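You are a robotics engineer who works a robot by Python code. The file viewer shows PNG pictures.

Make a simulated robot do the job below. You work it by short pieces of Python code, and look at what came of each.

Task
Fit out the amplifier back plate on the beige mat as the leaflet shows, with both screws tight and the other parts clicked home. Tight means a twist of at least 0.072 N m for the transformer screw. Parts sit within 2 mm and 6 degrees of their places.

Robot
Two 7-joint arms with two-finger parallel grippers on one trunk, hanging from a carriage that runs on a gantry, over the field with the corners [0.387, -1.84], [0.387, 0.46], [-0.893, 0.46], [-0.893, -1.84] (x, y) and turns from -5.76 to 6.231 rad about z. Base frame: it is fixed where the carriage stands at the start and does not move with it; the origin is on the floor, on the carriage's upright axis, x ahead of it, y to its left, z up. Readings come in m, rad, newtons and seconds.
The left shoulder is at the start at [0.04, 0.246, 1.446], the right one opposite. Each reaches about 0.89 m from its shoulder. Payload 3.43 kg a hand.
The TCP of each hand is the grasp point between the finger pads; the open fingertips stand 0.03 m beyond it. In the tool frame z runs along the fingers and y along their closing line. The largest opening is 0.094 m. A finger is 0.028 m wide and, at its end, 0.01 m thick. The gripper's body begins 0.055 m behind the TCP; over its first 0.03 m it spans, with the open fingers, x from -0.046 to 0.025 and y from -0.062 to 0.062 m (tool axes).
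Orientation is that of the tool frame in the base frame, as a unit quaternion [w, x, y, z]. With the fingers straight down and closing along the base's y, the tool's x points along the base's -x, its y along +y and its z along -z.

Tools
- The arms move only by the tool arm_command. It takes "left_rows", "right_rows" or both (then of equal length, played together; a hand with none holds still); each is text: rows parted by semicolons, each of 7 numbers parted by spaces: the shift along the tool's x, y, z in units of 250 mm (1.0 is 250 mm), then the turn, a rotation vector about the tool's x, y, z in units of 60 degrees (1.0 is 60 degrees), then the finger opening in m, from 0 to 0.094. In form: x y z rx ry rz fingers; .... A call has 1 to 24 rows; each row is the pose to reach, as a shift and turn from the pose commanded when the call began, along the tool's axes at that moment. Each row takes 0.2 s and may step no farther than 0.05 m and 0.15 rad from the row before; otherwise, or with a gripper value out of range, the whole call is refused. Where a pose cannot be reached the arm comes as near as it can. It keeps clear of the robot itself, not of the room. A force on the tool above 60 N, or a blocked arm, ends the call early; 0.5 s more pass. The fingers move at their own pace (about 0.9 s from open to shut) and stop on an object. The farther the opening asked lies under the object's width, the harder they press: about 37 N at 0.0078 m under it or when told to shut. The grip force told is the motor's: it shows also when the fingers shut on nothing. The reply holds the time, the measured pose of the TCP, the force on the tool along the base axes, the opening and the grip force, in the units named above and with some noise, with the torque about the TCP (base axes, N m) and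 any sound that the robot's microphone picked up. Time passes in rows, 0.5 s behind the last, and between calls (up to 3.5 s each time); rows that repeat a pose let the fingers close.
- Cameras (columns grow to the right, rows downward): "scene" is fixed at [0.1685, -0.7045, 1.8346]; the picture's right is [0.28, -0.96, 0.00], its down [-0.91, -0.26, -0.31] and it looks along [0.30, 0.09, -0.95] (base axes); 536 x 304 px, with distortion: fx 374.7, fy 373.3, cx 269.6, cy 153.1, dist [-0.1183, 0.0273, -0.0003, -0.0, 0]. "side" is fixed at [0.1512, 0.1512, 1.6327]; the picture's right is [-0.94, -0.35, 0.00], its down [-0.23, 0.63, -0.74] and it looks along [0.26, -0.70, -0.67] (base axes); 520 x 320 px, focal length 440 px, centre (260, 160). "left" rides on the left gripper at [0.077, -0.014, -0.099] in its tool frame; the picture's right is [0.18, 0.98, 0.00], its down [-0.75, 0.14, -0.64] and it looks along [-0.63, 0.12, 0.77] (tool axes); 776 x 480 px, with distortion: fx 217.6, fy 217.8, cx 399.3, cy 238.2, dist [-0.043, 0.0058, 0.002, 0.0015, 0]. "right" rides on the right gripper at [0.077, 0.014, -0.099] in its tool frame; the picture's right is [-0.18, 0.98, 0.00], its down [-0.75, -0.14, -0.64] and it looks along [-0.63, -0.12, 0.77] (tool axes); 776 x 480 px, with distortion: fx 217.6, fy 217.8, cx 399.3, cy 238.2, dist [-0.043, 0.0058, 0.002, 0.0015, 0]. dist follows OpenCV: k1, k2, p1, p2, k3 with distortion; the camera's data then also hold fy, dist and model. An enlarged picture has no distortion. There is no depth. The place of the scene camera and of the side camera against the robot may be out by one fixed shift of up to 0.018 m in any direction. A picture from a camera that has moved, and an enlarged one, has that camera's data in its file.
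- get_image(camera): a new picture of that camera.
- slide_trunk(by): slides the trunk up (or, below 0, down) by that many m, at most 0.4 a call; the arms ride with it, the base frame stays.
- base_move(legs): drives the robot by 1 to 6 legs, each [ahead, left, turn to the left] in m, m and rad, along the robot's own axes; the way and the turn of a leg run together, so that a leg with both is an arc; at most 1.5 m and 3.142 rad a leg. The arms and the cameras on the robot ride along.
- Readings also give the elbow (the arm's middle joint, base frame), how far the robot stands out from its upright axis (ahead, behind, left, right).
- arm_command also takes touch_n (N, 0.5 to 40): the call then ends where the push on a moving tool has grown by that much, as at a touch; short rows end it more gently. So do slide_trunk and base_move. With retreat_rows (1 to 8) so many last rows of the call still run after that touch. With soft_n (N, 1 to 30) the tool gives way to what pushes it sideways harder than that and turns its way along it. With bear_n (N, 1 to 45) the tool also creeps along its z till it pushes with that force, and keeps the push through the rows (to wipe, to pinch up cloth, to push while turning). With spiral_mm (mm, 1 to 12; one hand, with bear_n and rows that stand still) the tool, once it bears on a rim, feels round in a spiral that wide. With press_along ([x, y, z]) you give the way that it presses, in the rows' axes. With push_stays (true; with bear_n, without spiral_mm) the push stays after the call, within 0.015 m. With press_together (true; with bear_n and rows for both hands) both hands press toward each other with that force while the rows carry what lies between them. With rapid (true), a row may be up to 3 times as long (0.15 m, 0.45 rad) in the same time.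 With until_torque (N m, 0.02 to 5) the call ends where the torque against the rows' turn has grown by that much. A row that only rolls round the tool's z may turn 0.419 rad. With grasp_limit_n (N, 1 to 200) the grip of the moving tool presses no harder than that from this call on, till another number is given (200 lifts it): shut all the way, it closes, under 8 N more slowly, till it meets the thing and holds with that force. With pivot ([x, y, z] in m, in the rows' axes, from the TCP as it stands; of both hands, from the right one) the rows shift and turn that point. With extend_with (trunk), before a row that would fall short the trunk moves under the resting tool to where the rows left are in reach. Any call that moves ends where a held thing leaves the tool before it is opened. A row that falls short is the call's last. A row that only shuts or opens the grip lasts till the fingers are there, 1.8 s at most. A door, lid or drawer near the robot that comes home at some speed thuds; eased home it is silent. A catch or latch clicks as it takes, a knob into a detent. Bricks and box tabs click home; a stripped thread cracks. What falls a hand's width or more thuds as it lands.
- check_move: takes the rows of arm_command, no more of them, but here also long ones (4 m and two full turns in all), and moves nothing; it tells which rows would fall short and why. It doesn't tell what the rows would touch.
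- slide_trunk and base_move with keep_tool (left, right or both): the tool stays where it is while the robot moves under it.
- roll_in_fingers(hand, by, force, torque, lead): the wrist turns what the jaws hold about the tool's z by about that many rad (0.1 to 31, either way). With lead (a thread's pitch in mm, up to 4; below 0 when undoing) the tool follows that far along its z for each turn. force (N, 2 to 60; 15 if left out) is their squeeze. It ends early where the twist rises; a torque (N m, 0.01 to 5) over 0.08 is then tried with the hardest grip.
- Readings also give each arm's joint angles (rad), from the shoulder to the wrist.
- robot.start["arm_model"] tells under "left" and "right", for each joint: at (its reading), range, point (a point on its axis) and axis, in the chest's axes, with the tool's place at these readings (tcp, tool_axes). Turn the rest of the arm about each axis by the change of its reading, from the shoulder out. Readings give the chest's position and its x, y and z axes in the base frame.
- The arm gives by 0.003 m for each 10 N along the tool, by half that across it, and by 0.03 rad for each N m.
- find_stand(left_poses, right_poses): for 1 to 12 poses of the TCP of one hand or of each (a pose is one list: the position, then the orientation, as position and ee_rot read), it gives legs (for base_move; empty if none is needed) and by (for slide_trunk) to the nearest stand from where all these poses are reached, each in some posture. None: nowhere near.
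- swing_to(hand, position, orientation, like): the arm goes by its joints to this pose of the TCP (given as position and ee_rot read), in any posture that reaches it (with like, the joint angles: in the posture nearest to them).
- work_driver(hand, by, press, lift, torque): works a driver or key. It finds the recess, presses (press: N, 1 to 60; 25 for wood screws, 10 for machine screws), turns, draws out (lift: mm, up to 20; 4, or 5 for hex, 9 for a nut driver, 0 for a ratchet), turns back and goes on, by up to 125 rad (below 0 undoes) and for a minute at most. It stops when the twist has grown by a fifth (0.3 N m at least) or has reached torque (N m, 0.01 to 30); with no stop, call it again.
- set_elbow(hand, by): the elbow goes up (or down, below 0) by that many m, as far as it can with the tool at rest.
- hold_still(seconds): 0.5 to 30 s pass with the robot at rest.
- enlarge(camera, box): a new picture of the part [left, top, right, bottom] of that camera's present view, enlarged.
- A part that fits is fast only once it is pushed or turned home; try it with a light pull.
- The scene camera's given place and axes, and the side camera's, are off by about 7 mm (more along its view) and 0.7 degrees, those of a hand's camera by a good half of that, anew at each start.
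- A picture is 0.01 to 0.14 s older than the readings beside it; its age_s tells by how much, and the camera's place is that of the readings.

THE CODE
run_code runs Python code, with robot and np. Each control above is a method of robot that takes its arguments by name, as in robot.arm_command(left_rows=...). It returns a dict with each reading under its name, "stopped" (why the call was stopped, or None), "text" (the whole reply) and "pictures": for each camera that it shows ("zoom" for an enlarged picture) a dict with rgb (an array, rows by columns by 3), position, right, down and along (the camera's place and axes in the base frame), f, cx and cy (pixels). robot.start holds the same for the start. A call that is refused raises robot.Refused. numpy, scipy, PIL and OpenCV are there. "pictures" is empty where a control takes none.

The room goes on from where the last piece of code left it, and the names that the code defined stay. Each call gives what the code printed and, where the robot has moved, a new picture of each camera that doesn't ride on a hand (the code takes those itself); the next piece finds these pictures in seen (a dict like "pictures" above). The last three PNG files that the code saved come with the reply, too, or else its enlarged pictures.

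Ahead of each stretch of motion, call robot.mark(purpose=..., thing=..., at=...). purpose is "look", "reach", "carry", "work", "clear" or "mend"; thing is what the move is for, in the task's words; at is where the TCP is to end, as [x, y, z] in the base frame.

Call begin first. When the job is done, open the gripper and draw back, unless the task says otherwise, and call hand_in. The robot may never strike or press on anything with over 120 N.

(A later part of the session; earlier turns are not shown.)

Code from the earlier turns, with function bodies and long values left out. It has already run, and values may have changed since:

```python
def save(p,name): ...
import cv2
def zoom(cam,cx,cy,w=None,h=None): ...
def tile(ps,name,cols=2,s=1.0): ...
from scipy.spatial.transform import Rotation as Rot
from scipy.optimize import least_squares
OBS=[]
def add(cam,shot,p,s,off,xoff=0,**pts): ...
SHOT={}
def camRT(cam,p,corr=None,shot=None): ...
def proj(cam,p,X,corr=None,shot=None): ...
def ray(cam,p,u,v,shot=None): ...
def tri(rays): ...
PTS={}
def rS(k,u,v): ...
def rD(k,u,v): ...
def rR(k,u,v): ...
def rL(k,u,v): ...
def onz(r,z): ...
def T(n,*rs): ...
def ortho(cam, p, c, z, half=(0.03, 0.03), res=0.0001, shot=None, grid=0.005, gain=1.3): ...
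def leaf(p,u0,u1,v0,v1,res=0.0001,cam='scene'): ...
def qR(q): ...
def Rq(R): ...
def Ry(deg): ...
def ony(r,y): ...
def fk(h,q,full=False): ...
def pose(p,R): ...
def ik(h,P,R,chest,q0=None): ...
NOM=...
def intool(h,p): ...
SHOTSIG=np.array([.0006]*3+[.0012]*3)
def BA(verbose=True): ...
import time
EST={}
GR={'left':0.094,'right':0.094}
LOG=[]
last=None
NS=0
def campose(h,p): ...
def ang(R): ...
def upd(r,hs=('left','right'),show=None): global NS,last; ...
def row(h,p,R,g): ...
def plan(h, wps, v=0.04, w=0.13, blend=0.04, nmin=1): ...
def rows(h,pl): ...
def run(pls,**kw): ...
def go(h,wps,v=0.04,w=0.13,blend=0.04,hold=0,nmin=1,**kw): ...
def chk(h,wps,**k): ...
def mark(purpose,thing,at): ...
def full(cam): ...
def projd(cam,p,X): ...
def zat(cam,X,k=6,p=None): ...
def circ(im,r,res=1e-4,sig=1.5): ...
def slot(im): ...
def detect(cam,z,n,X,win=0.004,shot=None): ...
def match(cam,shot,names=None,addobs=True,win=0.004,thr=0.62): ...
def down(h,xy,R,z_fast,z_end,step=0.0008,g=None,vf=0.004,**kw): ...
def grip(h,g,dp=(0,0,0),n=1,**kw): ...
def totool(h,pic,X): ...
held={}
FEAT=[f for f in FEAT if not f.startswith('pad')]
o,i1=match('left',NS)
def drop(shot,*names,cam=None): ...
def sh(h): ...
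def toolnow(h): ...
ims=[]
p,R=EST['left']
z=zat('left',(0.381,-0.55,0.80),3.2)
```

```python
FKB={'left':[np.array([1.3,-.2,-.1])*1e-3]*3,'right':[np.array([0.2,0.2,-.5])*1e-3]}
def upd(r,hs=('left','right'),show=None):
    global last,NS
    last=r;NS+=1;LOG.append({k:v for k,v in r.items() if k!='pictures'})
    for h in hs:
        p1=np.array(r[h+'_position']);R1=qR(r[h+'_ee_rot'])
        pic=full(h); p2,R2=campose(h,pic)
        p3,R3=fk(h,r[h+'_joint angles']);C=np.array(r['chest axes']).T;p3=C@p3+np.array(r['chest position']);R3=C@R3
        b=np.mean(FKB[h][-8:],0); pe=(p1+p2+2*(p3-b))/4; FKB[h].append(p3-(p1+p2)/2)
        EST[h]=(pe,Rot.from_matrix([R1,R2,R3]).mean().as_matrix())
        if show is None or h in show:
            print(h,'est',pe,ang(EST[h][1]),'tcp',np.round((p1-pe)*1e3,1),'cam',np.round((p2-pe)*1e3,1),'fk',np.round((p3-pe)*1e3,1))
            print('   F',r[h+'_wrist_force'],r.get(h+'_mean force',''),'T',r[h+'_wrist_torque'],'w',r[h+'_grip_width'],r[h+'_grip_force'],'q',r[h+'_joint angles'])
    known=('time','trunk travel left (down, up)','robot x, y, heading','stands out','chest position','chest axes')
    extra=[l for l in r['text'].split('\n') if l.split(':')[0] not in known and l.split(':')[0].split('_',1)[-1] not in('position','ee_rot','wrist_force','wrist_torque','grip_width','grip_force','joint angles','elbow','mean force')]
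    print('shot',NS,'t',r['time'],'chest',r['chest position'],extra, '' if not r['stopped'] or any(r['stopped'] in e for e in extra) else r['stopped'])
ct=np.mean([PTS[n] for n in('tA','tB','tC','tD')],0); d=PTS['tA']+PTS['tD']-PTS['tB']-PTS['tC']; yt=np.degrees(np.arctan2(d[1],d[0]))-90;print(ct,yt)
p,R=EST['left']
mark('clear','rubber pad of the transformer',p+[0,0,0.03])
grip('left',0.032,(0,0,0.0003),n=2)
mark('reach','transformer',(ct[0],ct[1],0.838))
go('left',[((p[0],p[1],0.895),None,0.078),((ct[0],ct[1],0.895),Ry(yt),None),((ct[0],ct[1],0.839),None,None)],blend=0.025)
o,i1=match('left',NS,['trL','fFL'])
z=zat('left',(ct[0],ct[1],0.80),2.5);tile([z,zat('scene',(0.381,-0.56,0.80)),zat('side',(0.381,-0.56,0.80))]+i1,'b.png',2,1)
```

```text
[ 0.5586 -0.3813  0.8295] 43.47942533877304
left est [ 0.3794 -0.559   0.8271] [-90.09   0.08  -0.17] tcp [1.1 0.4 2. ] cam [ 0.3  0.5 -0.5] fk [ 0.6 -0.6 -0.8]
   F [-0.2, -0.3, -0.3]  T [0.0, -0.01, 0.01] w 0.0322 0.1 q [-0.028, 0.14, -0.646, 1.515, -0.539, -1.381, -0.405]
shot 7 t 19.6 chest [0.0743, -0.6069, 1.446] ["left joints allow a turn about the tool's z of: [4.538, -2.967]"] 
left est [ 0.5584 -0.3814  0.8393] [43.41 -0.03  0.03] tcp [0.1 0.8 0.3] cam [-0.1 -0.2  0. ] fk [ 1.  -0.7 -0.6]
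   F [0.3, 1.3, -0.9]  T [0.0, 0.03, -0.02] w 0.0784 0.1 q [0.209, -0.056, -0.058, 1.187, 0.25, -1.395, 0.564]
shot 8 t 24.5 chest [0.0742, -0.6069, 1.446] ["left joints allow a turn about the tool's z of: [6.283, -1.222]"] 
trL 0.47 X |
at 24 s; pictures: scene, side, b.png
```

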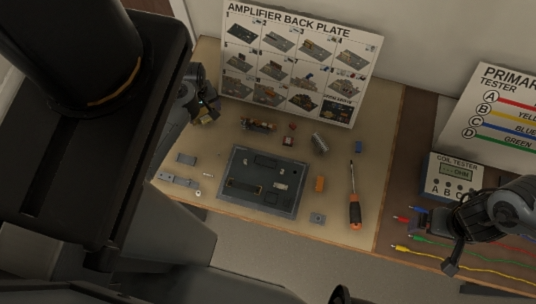

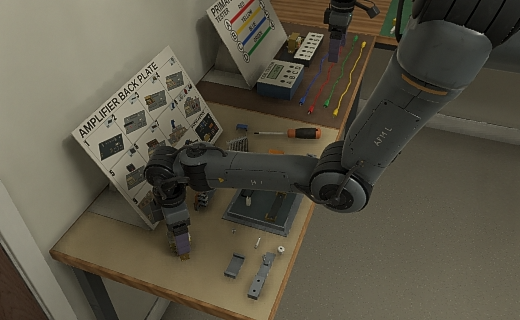

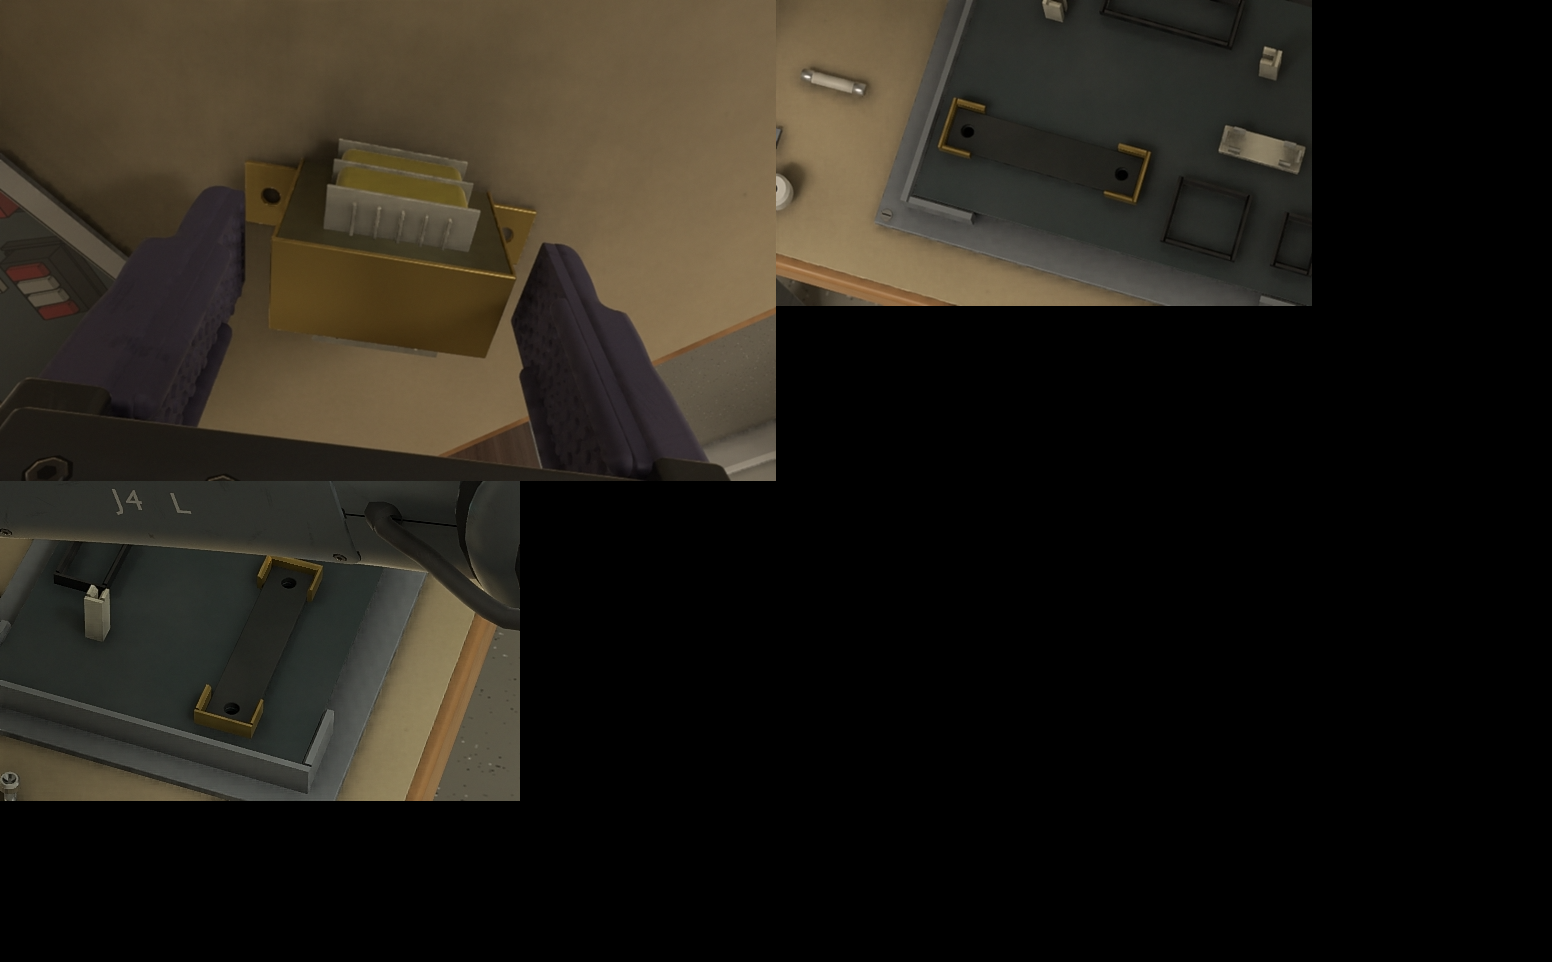

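```python
ims=[]
for n in('hL','hR'):
    X=PTS[n]+[0,0,0.0029]
    for cam in('scene','side'):
        sc,Y,im=detect(cam,zat(cam,X),'padN',X,0.002);ims.append(im);print(n,cam,round(sc,2),(Y-X)*1e3)
add('left',NS,z,1,0,tC=(275,235),tD=(514,275),tA=(485,357),tB=(269,327))
cs=[totool('left',z,onz(ray('left',z,u+.5,v+.5),0.8295)) for u,v in[(275,235),(514,275),(485,357),(269,327)]];print(np.array(cs),np.mean(cs,0))
grip('left',0.0,n=5,grasp_limit_n=35)
for n,s in(('trL',1),('trR',-1)):
    p,R=EST['left'];X=p+R@[0,s*0.038,0];X[2]=0.7823
    zz=zat('left',X); sc,Y,im=detect('left',zz,n,X,0.002);ims.append(im); print(n,sc,totool('left',zz,Y))
z=zat('left',(ct[0],ct[1],0.81),3.5);tile([z],'b.png',1,1.5);tile(ims,'a.png',6,2)
```

```text
hL scene 1.38 [-0.35  0.35  0.  ]
hL side 1.54 [-0.35  0.15  0.  ]
hR scene 1.26 [-0.35  0.15  0.  ]
hR side 1.54 [-0.35  0.05  0.  ]
[[ 0.0141 -0.0287  0.0098]
 [ 0.0137  0.0285  0.0098]
 [-0.0131  0.0293  0.0099]
 [-0.0133 -0.0294  0.0098]] [ 0.0004 -0.0001  0.0098]
left est [ 0.559  -0.3812  0.8395] [43.32  0.05  0.09] tcp [0.  0.7 0.3] cam [-0.2 -0.3  0. ] fk [ 1.  -0.7 -0.7]
   F [-0.6, 1.0, 0.1] [-0.01, 0.03, 0.33] T [-0.15, -0.1, 0.02] w 0.0587 36.5 q [0.209, -0.056, -0.058, 1.187, 0.25, -1.393, 0.562]
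shot 9 t 26.0 chest [0.0743, -0.6068, 1.446] ["left joints allow a turn about the tool's z of: [6.283, -1.222]"] 
trL 0.3537256121635437 [-0.0027  0.0416  0.0572]
trR 0.7661752700805664 [ 0.0001 -0.038   0.0572]
at 26 s; pictures: scene, side, b.png, a.png
```

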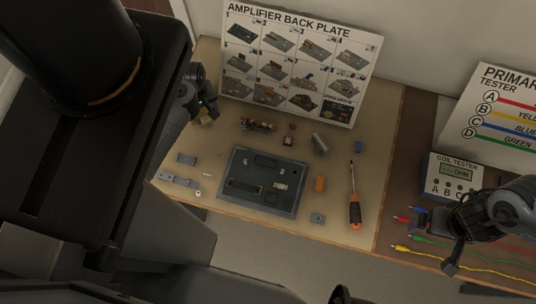

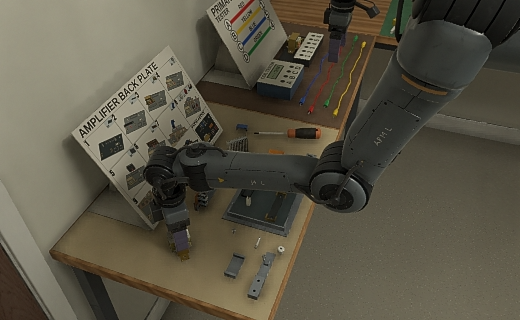

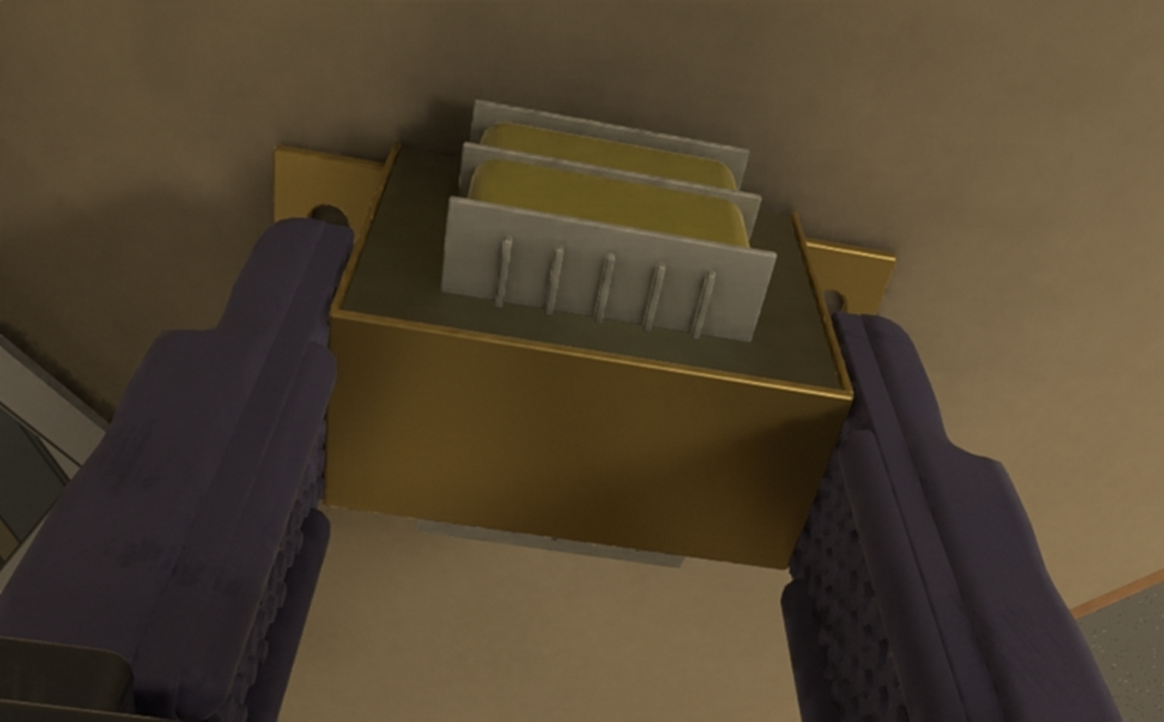

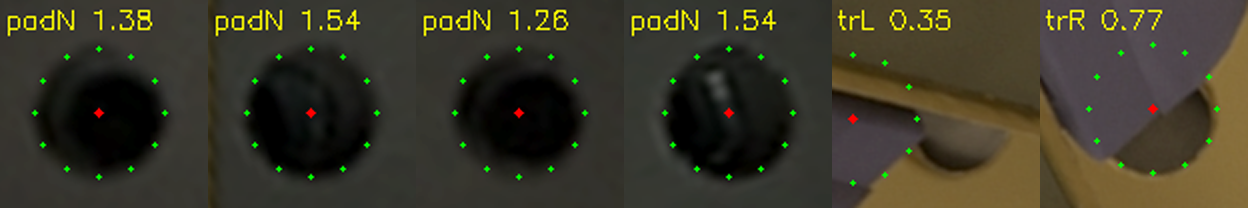

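```python
fc=[totool('left',z,onz(ray('left',z,(u+.5)/1.5,(v+.5)/1.5),0.7821)) for u,v in[(275,146),(896,256)]];print(np.array(fc))
FEAT=[f for f in FEAT if f!='trL']
mark('carry','transformer',(0.381,-0.5596,0.8585))
p,R=EST['left']
go('left',[((p[0]-0.005,p[1],0.90),None,None),((0.381,-0.5596,0.90),Ry(0.15),None),((0.381,-0.5596,0.869),None,None)],blend=0.025)
o,i1=match('left',NS,['fNL','fNR','fFL','fFR','hB','ring','gNL','gFL','bush'])
tile(i1,'a.png',7)
z=zat('left',(0.372,-0.5596,0.805),3.8);zs=zat('side',(0.381,-0.54,0.81));zr=zat('right',(0.381,-0.59,0.81));tile([z,zr],'b.png',1,1.5);tile([zs],'c.png',1,2)
```

```text
[[ 0.0106 -0.0455  0.0574]
 [ 0.0105  0.0456  0.0574]]
left est [ 0.3803 -0.5577  0.871 ] [ 0.22  0.01 -0.17] tcp [ 0. -0.  1.] cam [-0.5 -0.6 -0. ] fk [ 1.2 -0.3 -1. ]
   F [0.1, -0.7, -4.7]  T [0.0, -0.01, -0.01] w 0.0587 36.9 q [-0.131, 0.093, -0.665, 1.689, 0.15, -1.527, 0.508]
shot 10 t 28.5 chest [0.0742, -0.6069, 1.446] ["left joints allow a turn about the tool's z of: [6.283, -2.793]"] 
fNL 0.93 [-1.   0.3] | fNR 0.92 [-1.4  0.2] | fFL 0.69 X | fFR 0.69 X | hB 1.48 [-1.5  0. ] | ring 2.07 [-1.4  0.5] | gNL 0.92 [-1.3  0.3] | gFL 0.93 [-1.3  0.3] | bush 2.3 [-0.9  0.1] |
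at 28 s; pictures: scene, side, a.png, b.png, c.png
```

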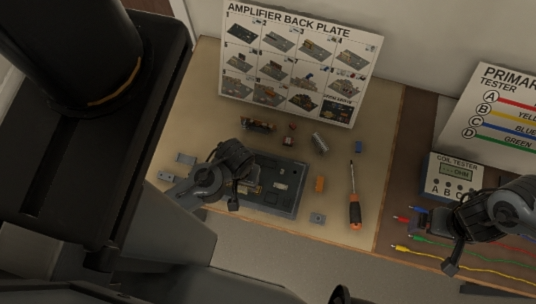

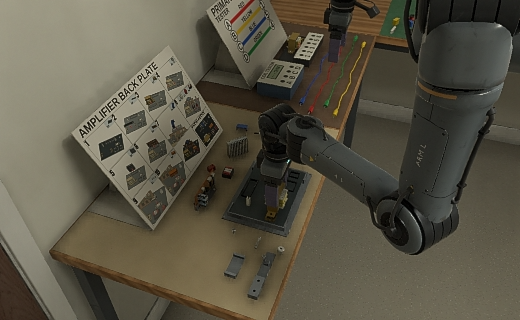

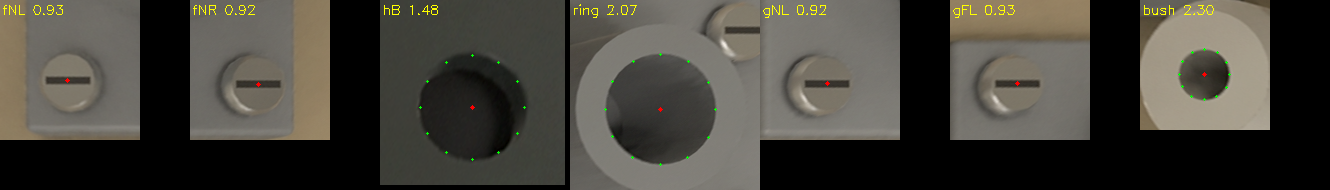

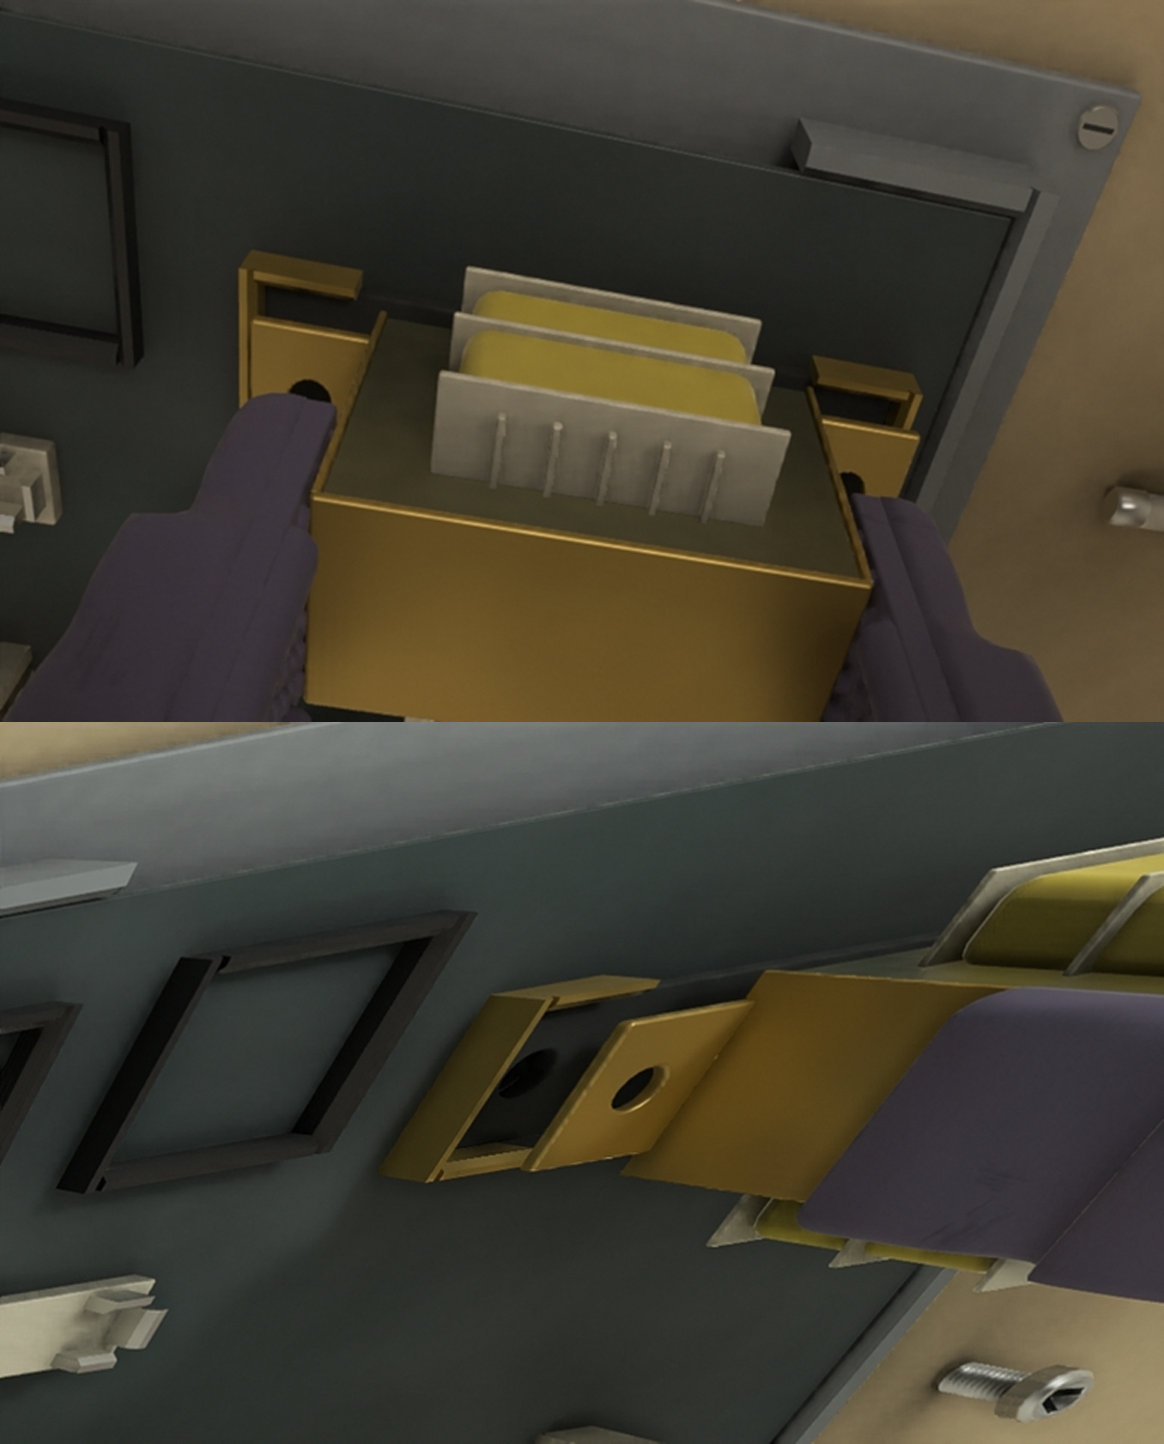

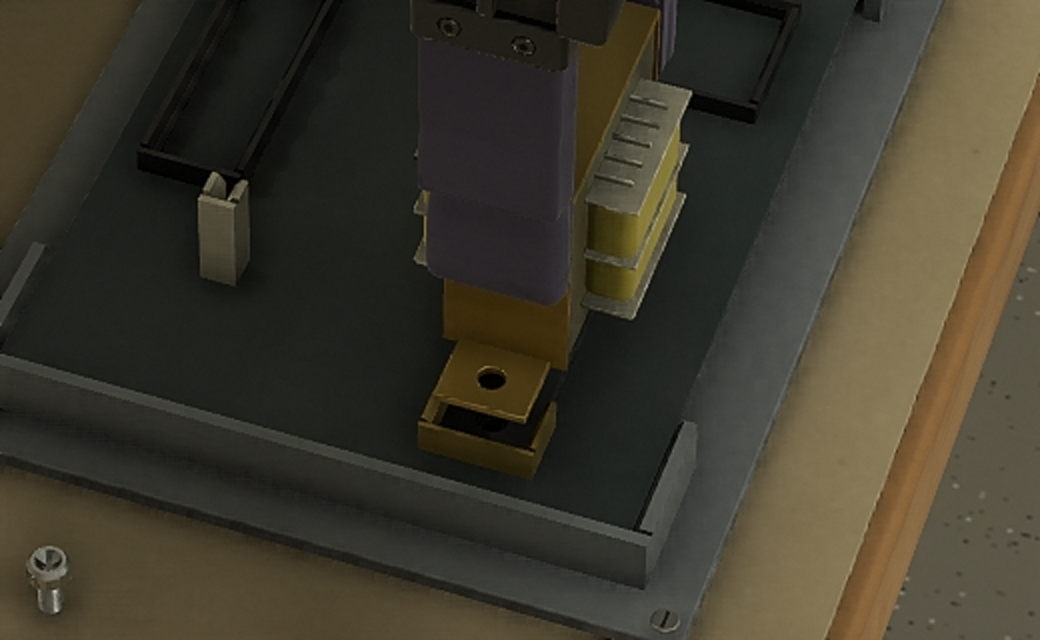

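```python
t0=time.time();BA(['hL','hR','hB']);print(time.time()-t0)
def pnp(h,shot=None):
    shot=NS if shot is None else shot
    os=[o for o in OBS if o[0]==h and o[1]==shot]
    def f(x): return np.concatenate([(proj(h,o[2],PTS[o[3]],None,x)-np.array(o[4:6]))/0.6 for o in os]+[x/SHOTSIG/1.3])
    s=least_squares(f,np.zeros(6),x_scale=.001,loss='soft_l1',f_scale=2);SHOT[(h,shot)]=s.x
    print('pnp',h,np.round(s.x*1e3,1),{o[3]:round(float(np.linalg.norm(f(s.x)[2*i:2*i+2])*.6),1) for i,o in enumerate(os)})
p,R=toolnow('left');print('tool',p,ang(R))
match('right',NS,['fNR','fFR','hB','gFL','gNR','ring']);pnp('right');drop(NS,*PTS,cam='right')
ims=[]
for n,s,cam,hh in(('trL',1,'side','hL'),('trR',-1,'right','hR')):
    X=p+R@[0.0003,s*0.038,0.0572]; sc,Y,im=detect(cam,zat(cam,X),n,X,0.003,sh(cam));ims.append(im); print(n,sc,(X-PTS[hh])*1e3,(Y-PTS[hh])*1e3)
tile(ims,'a.png',2,2)
```

```text
rms 0.7087653558213904 [(4.0, 'right', None, 'c_fp'), (3.7, 'right', None, 'c_fm'), (1.9, 'left', None, 'c_fp'), (1.8, 'left', None, 'c_fm'), (1.5, 'side', 0, 'tA')]
scene [-0.0036 -0.0045  0.0157 -0.0014 -0.0052  0.0017] [0.0027 0.0025 0.0009 0.0024 0.0025 0.001 ]
side [-0.01    0.0066  0.0071  0.0016  0.0028  0.0022] [0.0016 0.0015 0.0009 0.0012 0.0014 0.0012]
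left [ 0.0026  0.      0.0024 -0.0064 -0.0042  0.0005] [0.0002 0.0003 0.0005 0.0015 0.0011 0.0009]
right [-0.0003 -0.0005 -0.0009  0.006   0.0058 -0.0026] [0.0002 0.0004 0.0005 0.0016 0.0012 0.001 ]
('left', 0) [ 0.0002  0.0005 -0.0003 -0.0006 -0.     -0.0003]
('left', 1) [ 0.0004 -0.0002  0.0007  0.0002 -0.0002  0.0002]
('left', 10) [-0.0003  0.0005  0.0005 -0.0006  0.     -0.001 ]
('left', 2) [ 0.0005 -0.0001 -0.0004  0.      0.0005 -0.0001]
('left', 3) [-0.0003 -0.0003 -0.0003 -0.     -0.0003  0.0003]
('left', 5) [ 0.      0.0009 -0.0002 -0.0004 -0.0003  0.0008]
('left', 8) [-0.      0.0004  0.0003  0.0001  0.0002 -0.0003]
('right', 0) [-0.0004 -0.0006  0.0003  0.0008 -0.0004  0.0014]
('right', 1) [-0.0004 -0.0001 -0.0004 -0.      0.0003 -0.0003]
hL [ 0.3806 -0.5217  0.7962] [0.0004 0.0003 0.0004]
hR [ 0.3808 -0.5975  0.7962] [0.0004 0.0003 0.0005]
hB [ 0.4609 -0.6855  0.7961] [0.0004 0.0003 0.0005]
3.914440155029297
tool [ 0.3806 -0.5584  0.871 ] [ 0.28  0.07 -0.19]
fNR 0.94 [0.5 0.2] | fFR 0.89 [0.3 0. ] | hB 1.54 [0.5 0. ] | gFL 0.92 [0.4 0.2] | gNR 0.93 [0.4 0.1] | ring 2.19 [0.5 0.2] | 
pnp right [-0.3 -0.2 -0.3 -0.2  0.2 -0.5] {'fNR': 0.2, 'fFR': 0.3, 'hB': 0.1, 'gFL': 0.3, 'gNR': 0.3, 'ring': 0.3}
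trL 1.4097270965576172 [-0.4899  1.0946 17.4881] [-0.2399  1.3446 17.4881]
trR 1.541912317276001 [-0.2528  0.9823 17.7134] [ 0.0972  0.3323 17.7134]
at 28 s; pictures: a.png
```

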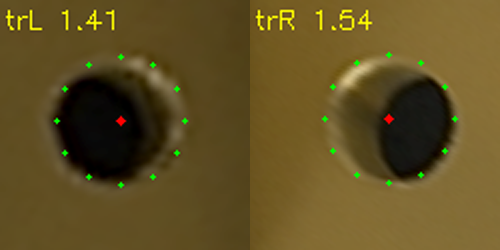

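```python
p,R=EST['left']
pl=[(p+[0.0001,-0.0009,-dz],R,0.0) for dz in [0.002,0.005,0.007,0.0085,0.010]+list(np.arange(0.0108,0.0175,0.0008))]
run({'left':pl},touch_n=6)
def feet():
    ims=[]
    for n,cam,hh in(('trL','side','hL'),('trR','right','hR'),('trR','scene','hR')):
        X=PTS[hh]+[0,0,0.0049]; z=zat(cam,X)
        if z is None: continue
        sc,Y,im=detect(cam,z,n,X,0.003,sh(cam));ims.append(im); print(n,cam,round(sc,2),(Y-X)*1e3)
    tile(ims,'a.png',3,2)
match('right',NS,['fNR','fFR','hB','gFL','gNR','ring']);pnp('right');drop(NS,*PTS,cam='right')
feet()
tile([zat('left',(0.372,-0.5596,0.805),3.8),zat('right',(0.381,-0.59,0.81))],'b.png',1,1.3)
```

```text
left est [ 0.3817 -0.5618  0.864 ] [ 0.19  0.02 -0.17] tcp [-0.3 -0.2  0.1] cam [-0.  -1.   0.3] fk [ 1.2  0.1 -0.9]
   F [0.4, -0.5, -4.5]  T [0.01, 0.0, 0.01] w 0.0587 37.0 q [-0.122, 0.084, -0.67, 1.658, 0.15, -1.508, 0.511]
shot 11 t 30.1 chest [0.0742, -0.6069, 1.4459] ["left joints allow a turn about the tool's z of: [6.283, -2.443]", "stopped in row 6 (left hand): the force on the tool changed by as much as was asked; the commanded pose now lies on the row's line, as far along as the tool got"] 
fNR 0.94 [0.4 0.2] | fFR 0.9 [0.2 0. ] | hB 1.67 [0.4 0. ] | gFL 0.92 [0.4 0.2] | gNR 0.92 [0.3 0.2] | ring 2.21 [0.4 0.2] | 
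pnp right [-0.3 -0.1 -0.3 -0.3  0.3 -0.5] {'fNR': 0.1, 'fFR': 0.3, 'hB': 0.1, 'gFL': 0.2, 'gNR': 0.2, 'ring': 0.2}
trL side 0.82 [ 1.55 -6.05  0.  ]
trR right 1.33 [2.35 3.75 0.  ]
trR scene 0.65 [ 1.75 -1.15  0.  ]
at 30 s; pictures: scene, side, a.png, b.png
```

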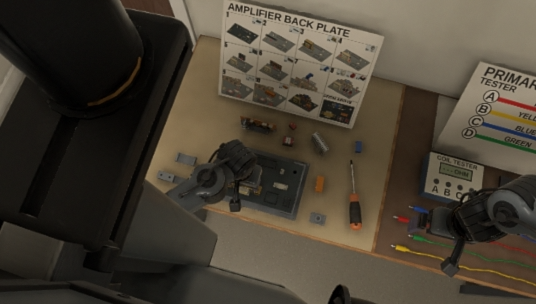

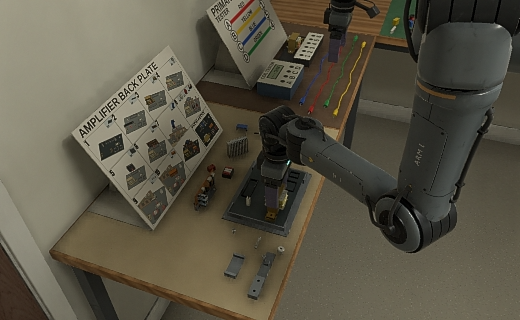

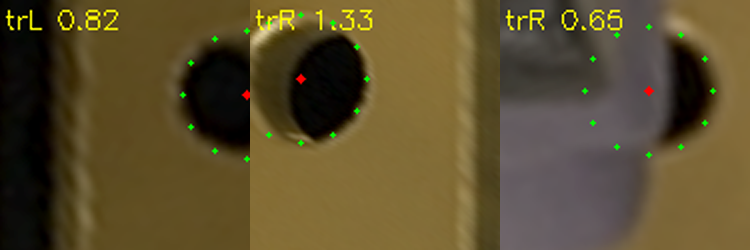

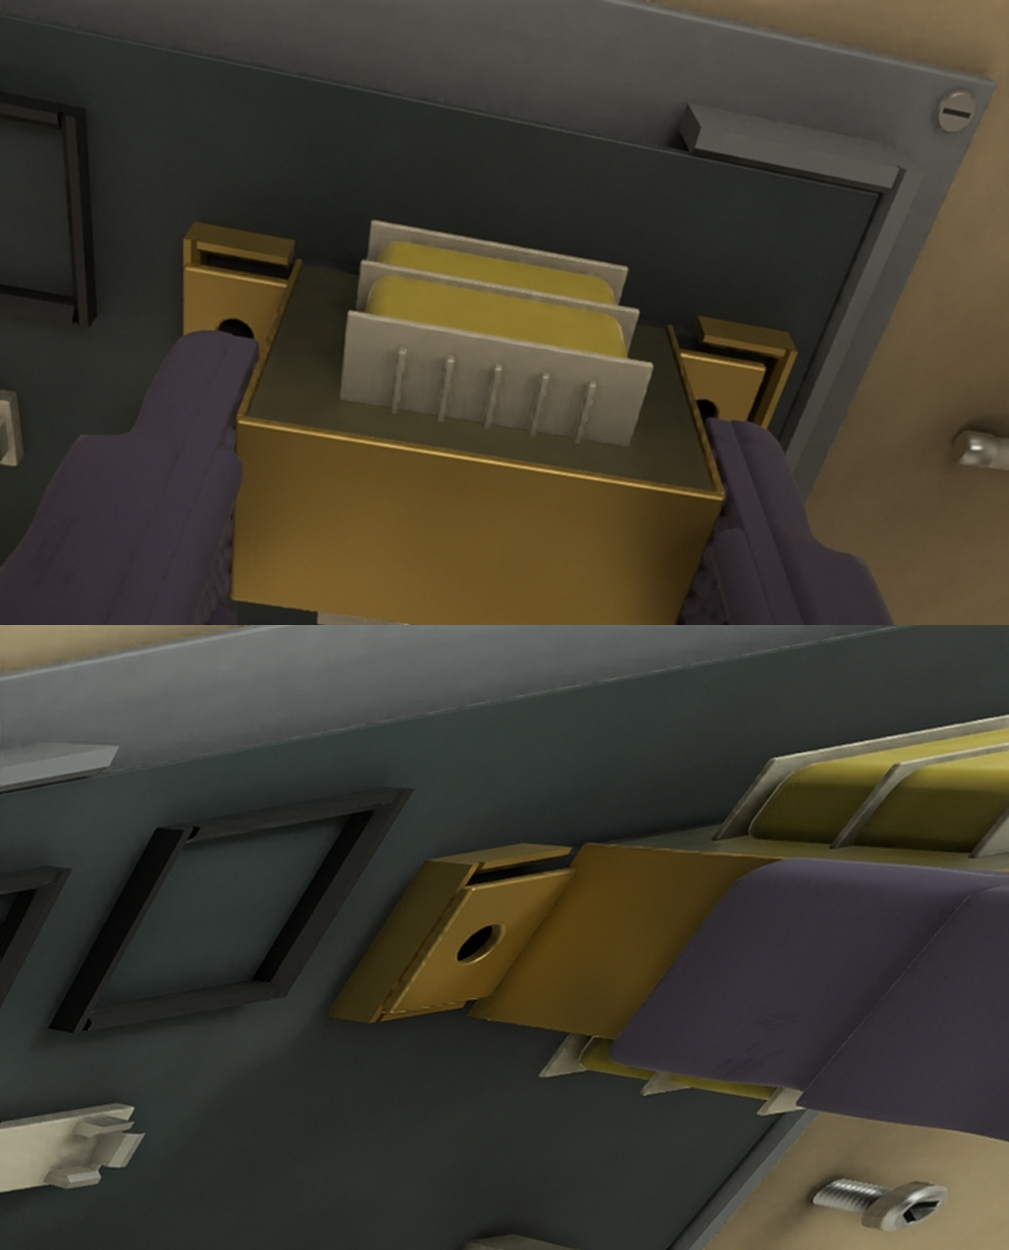

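```python
PF=['fNL','fNR','fFL','fFR','hB','ring','gNL','gFL','bush']
def locate(h,names=None,keep=True):
    o,i1=match(h,NS,names or PF); pnp(h); p,R=toolnow(h); print('tool',p,ang(R),'est',EST[h][0])
    if not keep: drop(NS,*PTS,cam=h)
    return p,R
p,R=locate('left')
for n,s,cam,hh in(('trL',1,'side','hL'),('trR',-1,'right','hR')):
    X=p+R@[0.0003,s*0.038,0.0572]; sc,Y,im=detect(cam,zat(cam,X),n,X,0.003,sh(cam)); print(n,sc,(X-PTS[hh])*1e3,(Y-PTS[hh])*1e3)
tile([im],'a.png')
```

```text
fNL 0.92 [ 0.7 -0.8] | fNR 0.91 [ 0.4 -2. ] | fFL 0.63 X | fFR 0.74 X | hB 1.49 [ 1.1 -2. ] | ring 2.08 [ 0.5 -2.4] | gNL 0.92 [ 0.4 -2.2] | gFL 0.94 [ 0.5 -2.3] | bush 2.26 [ 0.7 -0.6] | 
pnp left [ 1.2 -0.7  0.6  0.3  0.9 -0.7] {'fNL': 0.5, 'fNR': 0.4, 'hB': 0.2, 'ring': 0.5, 'gNL': 0.3, 'gFL': 0.4, 'bush': 0.2}
tool [ 0.3813 -0.5615  0.8634] [ 0.28  0.02 -0.16] est [ 0.3817 -0.5618  0.864 ]
trL 1.4024280309677124 [ 0.1952 -2.0315  9.9181] [ 0.3452 -1.9815  9.9181]
trR 1.6312458515167236 [ 0.4307 -2.1439 10.1106] [ 0.5807 -2.7939 10.1106]
at 30 s; pictures: a.png
```

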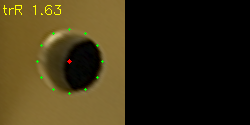

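```python
p,R=EST['left']
pl=[(p+[-0.0002,0.0012,0],R,0.0)]+[(p+[-0.0004,0.0021,-dz],R,0.0) for dz in np.arange(0.0003,0.0105,0.0008)]
run({'left':pl},touch_n=9)
p,R=locate('left')
match('right',NS,['fNR','fFR','hB','gFL','gNR','ring']);pnp('right');drop(NS,*PTS,cam='right')
feet()
tile([zat('left',(0.372,-0.5596,0.805),3.8),zat('right',(0.381,-0.59,0.81))],'b.png',2,1)
```

```text
left est [ 0.3805 -0.559   0.8587] [ 0.19  0.04 -0.16] tcp [-0.4  0.   0.4] cam [-0.9  0.3 -1.4] fk [ 1.7 -0.5 -0.3]
   F [0.5, -0.3, -5.7]  T [0.0, -0.02, -0.01] w 0.0587 36.9 q [-0.127, 0.084, -0.663, 1.649, 0.148, -1.494, 0.506]
shot 12 t 33.0 chest [0.0742, -0.6069, 1.4459] ["left joints allow a turn about the tool's z of: [6.109, -2.269]", "stopped in row 12 (left hand): the force on the tool changed by as much as was asked; the commanded pose now lies on the row's line, as far along as the tool got"] 
fNL 0.91 [-1.1  0. ] | fNR 0.91 [-1.5  2.2] | fFL 0.62 X | fFR 0.54 X | hB 1.48 [-2.9  1.9] | ring 2.03 [-1.8  3. ] | gNL 0.89 [-1.6  2.8] | gFL 0.92 [-1.9  2.7] | bush 2.26 [-1.  -0.6] | 
pnp left [-0.8  1.6 -0.8 -0.3  0.3 -1.7] {'fNL': 0.2, 'fNR': 0.4, 'hB': 0.4, 'ring': 0.2, 'gNL': 1.0, 'gFL': 0.6, 'bush': 0.2}
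tool [ 0.3804 -0.5593  0.8589] [ 0.31  0.08 -0.16] est [ 0.3805 -0.559   0.8587]
fNR 0.94 [0.5 0.2] | fFR 0.88 [0.3 0. ] | hB 1.56 [0.5 0.1] | gFL 0.92 [0.4 0.2] | gNR 0.93 [0.4 0.2] | ring 2.16 [0.5 0.2] | 
pnp right [-0.3 -0.1 -0.3 -0.1  0.2 -0.4] {'fNR': 0.2, 'fFR': 0.3, 'hB': 0.1, 'gFL': 0.2, 'gNR': 0.1, 'ring': 0.3}
trL side 1.31 [-0.35 -0.05  0.  ]
trR right 1.64 [0.15 0.25 0.  ]
trR scene 0.66 [0.05 0.85 0.  ]
at 33 s; pictures: scene, side, a.png, b.png
```

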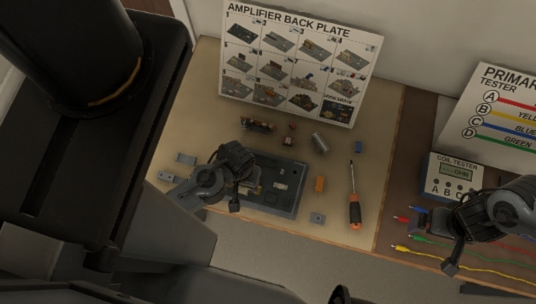

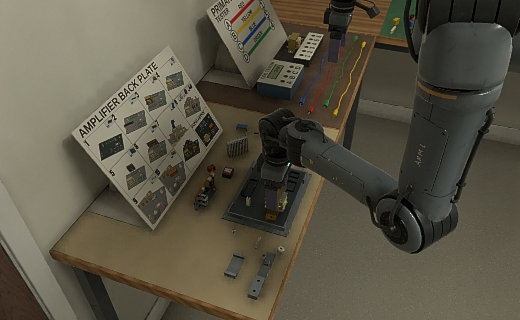

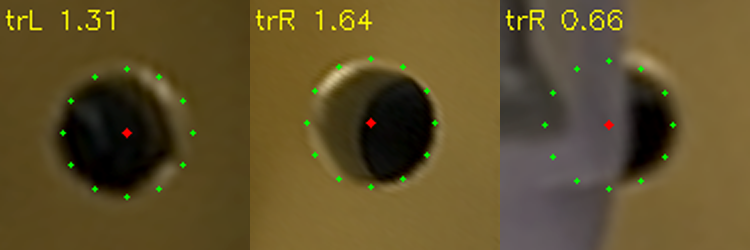

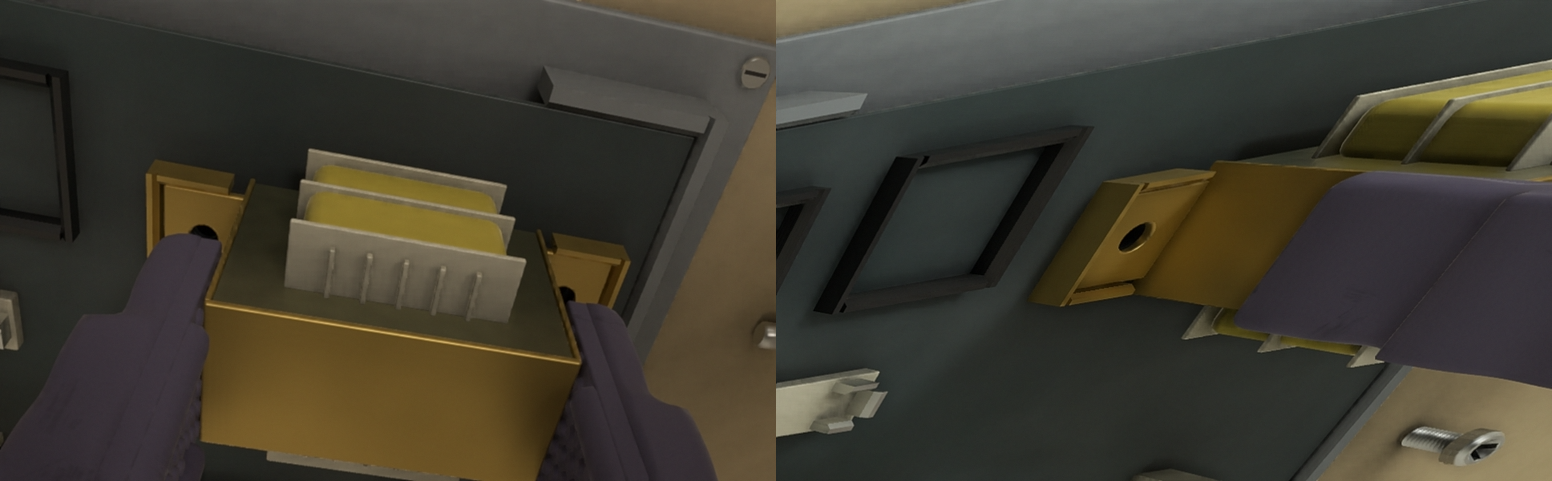

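```python
print(PTS['s1'],PTS['s2'])
def over(cam,z,curves,s=2,shot=None,crop=None,gain=1.2):
    im=cv2.resize(np.asarray(z['rgb']).astype(np.uint8),None,fx=s,fy=s,interpolation=cv2.INTER_CUBIC); im=(255*(im/255.)**(1/gain)).astype(np.uint8)
    cols=[(255,0,0),(0,255,0),(0,200,255),(255,0,255),(255,255,0)]
    for k,c in enumerate(curves):
        for u,v in proj(cam,z,np.asarray(c).reshape(-1,3),None,shot)*s-0.5:
            if abs(u)<1e4 and abs(v)<1e4: cv2.circle(im,(int(round(u)),int(round(v))),1,cols[k%5],-1)
    if crop is not None:
        u,v=proj(cam,z,crop[0],None,shot)*s; im=cv2.getRectSubPix(im,crop[1],(float(int(u))-.5,float(int(v))-.5))
    return im
def circle(c,r,R=np.eye(3),n=20):
    a=np.linspace(0,2*np.pi,n,endpoint=False); return np.asarray(c)+(np.stack([np.cos(a),np.sin(a),0*a],1)*r)@R.T
def screwc(top,R=np.eye(3)): 
    u=R[:,2]; return [circle(top,.0036,R),circle(top-u*.0045,.0047,R),circle(top-u*.0145,.0025,R)]
def view(cam,X,curves,span=0.03,px=450,shot='auto'):
    z=zat(cam,X)
    if z is None: return np.zeros((px,px,3),np.uint8)
    sht=sh(cam) if isinstance(shot,str) else shot
    R,t=camRT(cam,z); d=((np.asarray(X)-t)@R)[2]; s=px/(span*z['f']/d)
    if s<0.95: z=zat(cam,X,k=6*s); s=px/(span*z['f']/d)
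    return over(cam,z,curves,s,sht,(np.asarray(X),(px,px)))
tile([view(c,PTS[n]-[0,0,.007],screwc(PTS[n])) for n in('s1','s2') for c in('left','side','scene')],'a.png',3)
```

```text
[ 0.4535 -0.4585  0.7947] [ 0.3586 -0.4088  0.7989]
at 33 s; pictures: a.png
```

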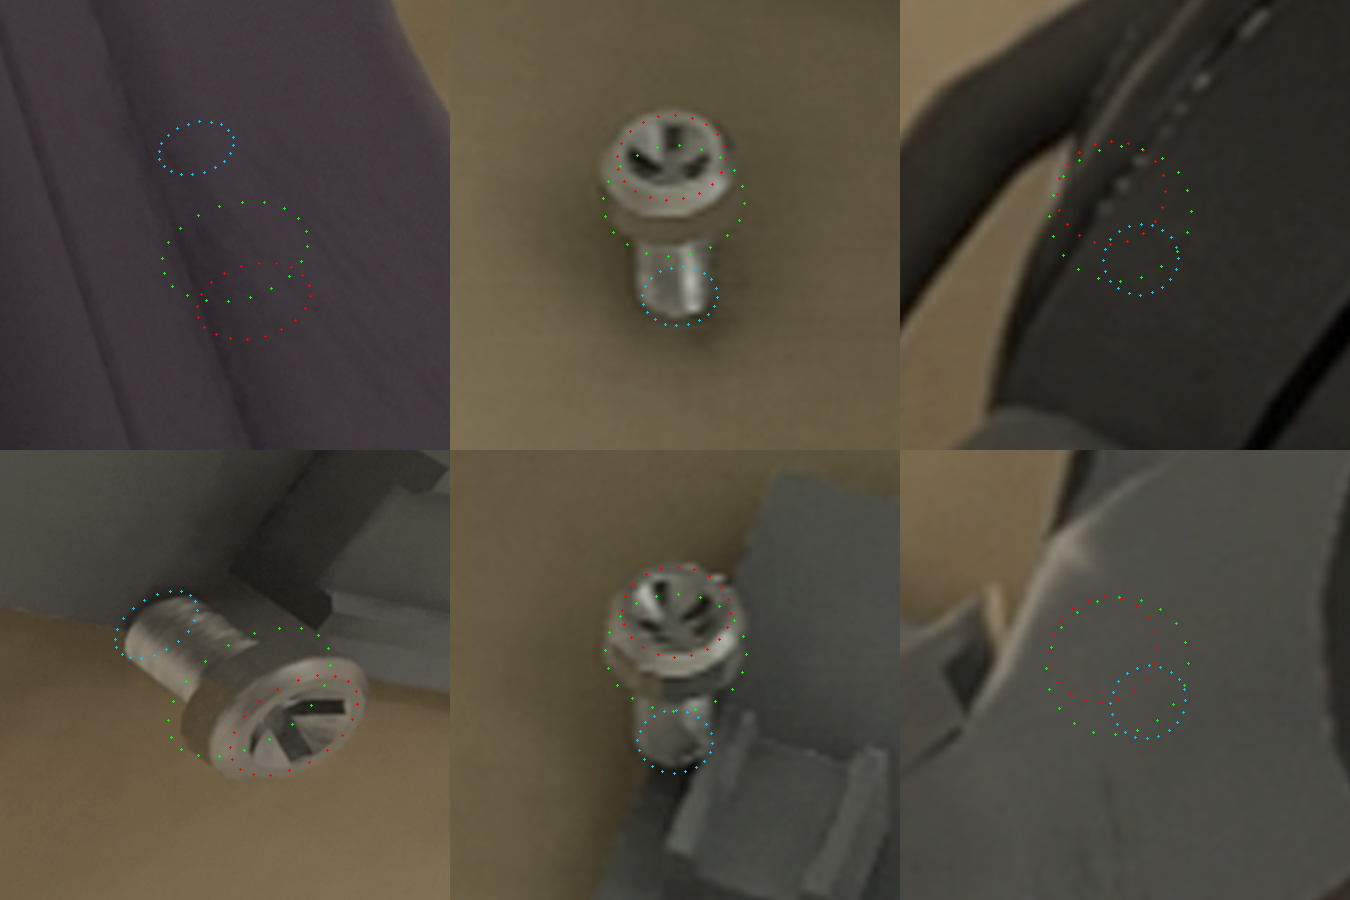

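```python
CMD={'left':(np.array([0.3808,-0.5595,0.8588]),EST['left'][1]),'right':(np.mean([l['right_position'] for l in LOG],0),EST['right'][1])}
def row(h,p,R,g):
    p0,R0=CMD[h]; d=R0.T@(np.asarray(p)-p0)/0.25; w=Rot.from_matrix(R0.T@R).as_rotvec()/np.radians(60)
    return ' '.join('%.5f'%a for a in list(d)+list(w))+' %.4f'%g
_plan=plan
def plan(h,*a,**k):
    e=EST[h];EST[h]=CMD[h]
    try: return _plan(h,*a,**k)
    finally: EST[h]=e
def run(pls,**kw):
    N=max(len(p) for p in pls.values()); pls={h:p+[p[-1]]*(N-len(p)) for h,p in pls.items()}
    assert N<=24,N
    r=robot.arm_command(**{h+'_rows':rows(h,p) for h,p in pls.items()},**kw)
    upd(r,show=list(pls))
    for h,p in pls.items():
        GR[h]=p[-1][2]; c=np.array(p[-1][0],float)
        if r['stopped'] or 'bear_n' in kw: c[2]=EST[h][0][2]
        CMD[h]=(c,p[-1][1]); print('   err',h,np.round((EST[h][0]-c)*1e3,1),np.round(np.degrees(Rot.from_matrix(EST[h][1]@p[-1][1].T).as_rotvec()),2))
        if np.linalg.norm(EST[h][0]-c)>0.008: CMD[h]=EST[h]; raise RuntimeError('far from target')
    return r
def grip(h,g,dp=(0,0,0),n=1,**kw):
    p,R=CMD[h]; return run({h:[(p+np.array(dp),R,g)]*n},**kw)
OFF=0.0085
p,R=CMD['left']
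mark('clear','transformer',p+[0,0,0.035])
grip('left',0.072,n=2)
R1=Ry(-60); t1=np.array([PTS['s1'][0],PTS['s1'][1],0.8215])+OFF*R1[:,0]
mark('reach','first transformer screw',t1)
go('left',[(p+[0,0,0.036],None,None),((t1[0],t1[1],0.885),R1,0.022),(t1+[0,0,0.006],None,None),(t1,None,None)],blend=0.015,v=0.03,hold=1)
p,R=locate('left',['fNL','fFL','bush'])
def screwc(top,R=np.eye(3)): 
    u=R[:,2]; return [circle(top,.0036,R),circle(top-u*.0039,.00475,R),circle(top-u*.014,.0023,R)]
print(R.T@(PTS['s1']-p))
tile([view(c,PTS['s1']-[0,0,.004],screwc(PTS['s1']),0.05) for c in('left','side','right')],'a.png',3)
```

```text
left est [ 0.3818 -0.5587  0.8585] [ 0.23 -0.01 -0.16] tcp [ 1.1  1.1 -0.3] cam [-1.1 -0.3 -0.6] fk [ 1.2 -0.8 -0.3]
   F [-1.1, 0.4, 0.7] [-0.52, -0.12, -0.93] T [-0.02, -0.01, -0.03] w 0.0727 0.0 q [-0.126, 0.082, -0.661, 1.646, 0.148, -1.494, 0.506]
shot 13 t 34.0 chest [0.0743, -0.6069, 1.446] ["left joints allow a turn about the tool's z of: [6.109, -2.269]"] 
   err left [ 1.   0.8 -0.3] [-0.    0.05  0.03]
left est [ 0.4483 -0.4499  0.8188] [-59.58  -0.33   0.03] tcp [ 0.4 -0.2  0.4] cam [-0.5  0.5 -1.6] fk [ 1.3 -0.7 -0.1]
   F [0.1, 0.7, -0.5]  T [0.0, 0.03, 0.02] w 0.0225 0.0 q [-0.044, 0.087, -0.276, 1.452, -0.389, -1.377, -0.394]
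shot 14 t 37.0 chest [0.0742, -0.6069, 1.446] ["left joints allow a turn about the tool's z of: [4.712, -2.443]"] 
   err left [-0.9  1.3 -2.7] [0.03 0.33 0.42]
fNL 0.91 [0.6 3. ] | fFL 0.79 [-2.5  2.7] | bush 2.4 [0.8 2.2] | 
pnp left [-0.1  2.4 -1.1  0.  -0.  -1.5] {'fNL': 1.1, 'fFL': 0.8, 'bush': 0.7}
tool [ 0.4485 -0.4504  0.8196] [-59.48  -0.35  -0.02] est [ 0.4483 -0.4499  0.8188]
[-0.0096  0.0003  0.0249]
at 37 s; pictures: scene, side, a.png
```

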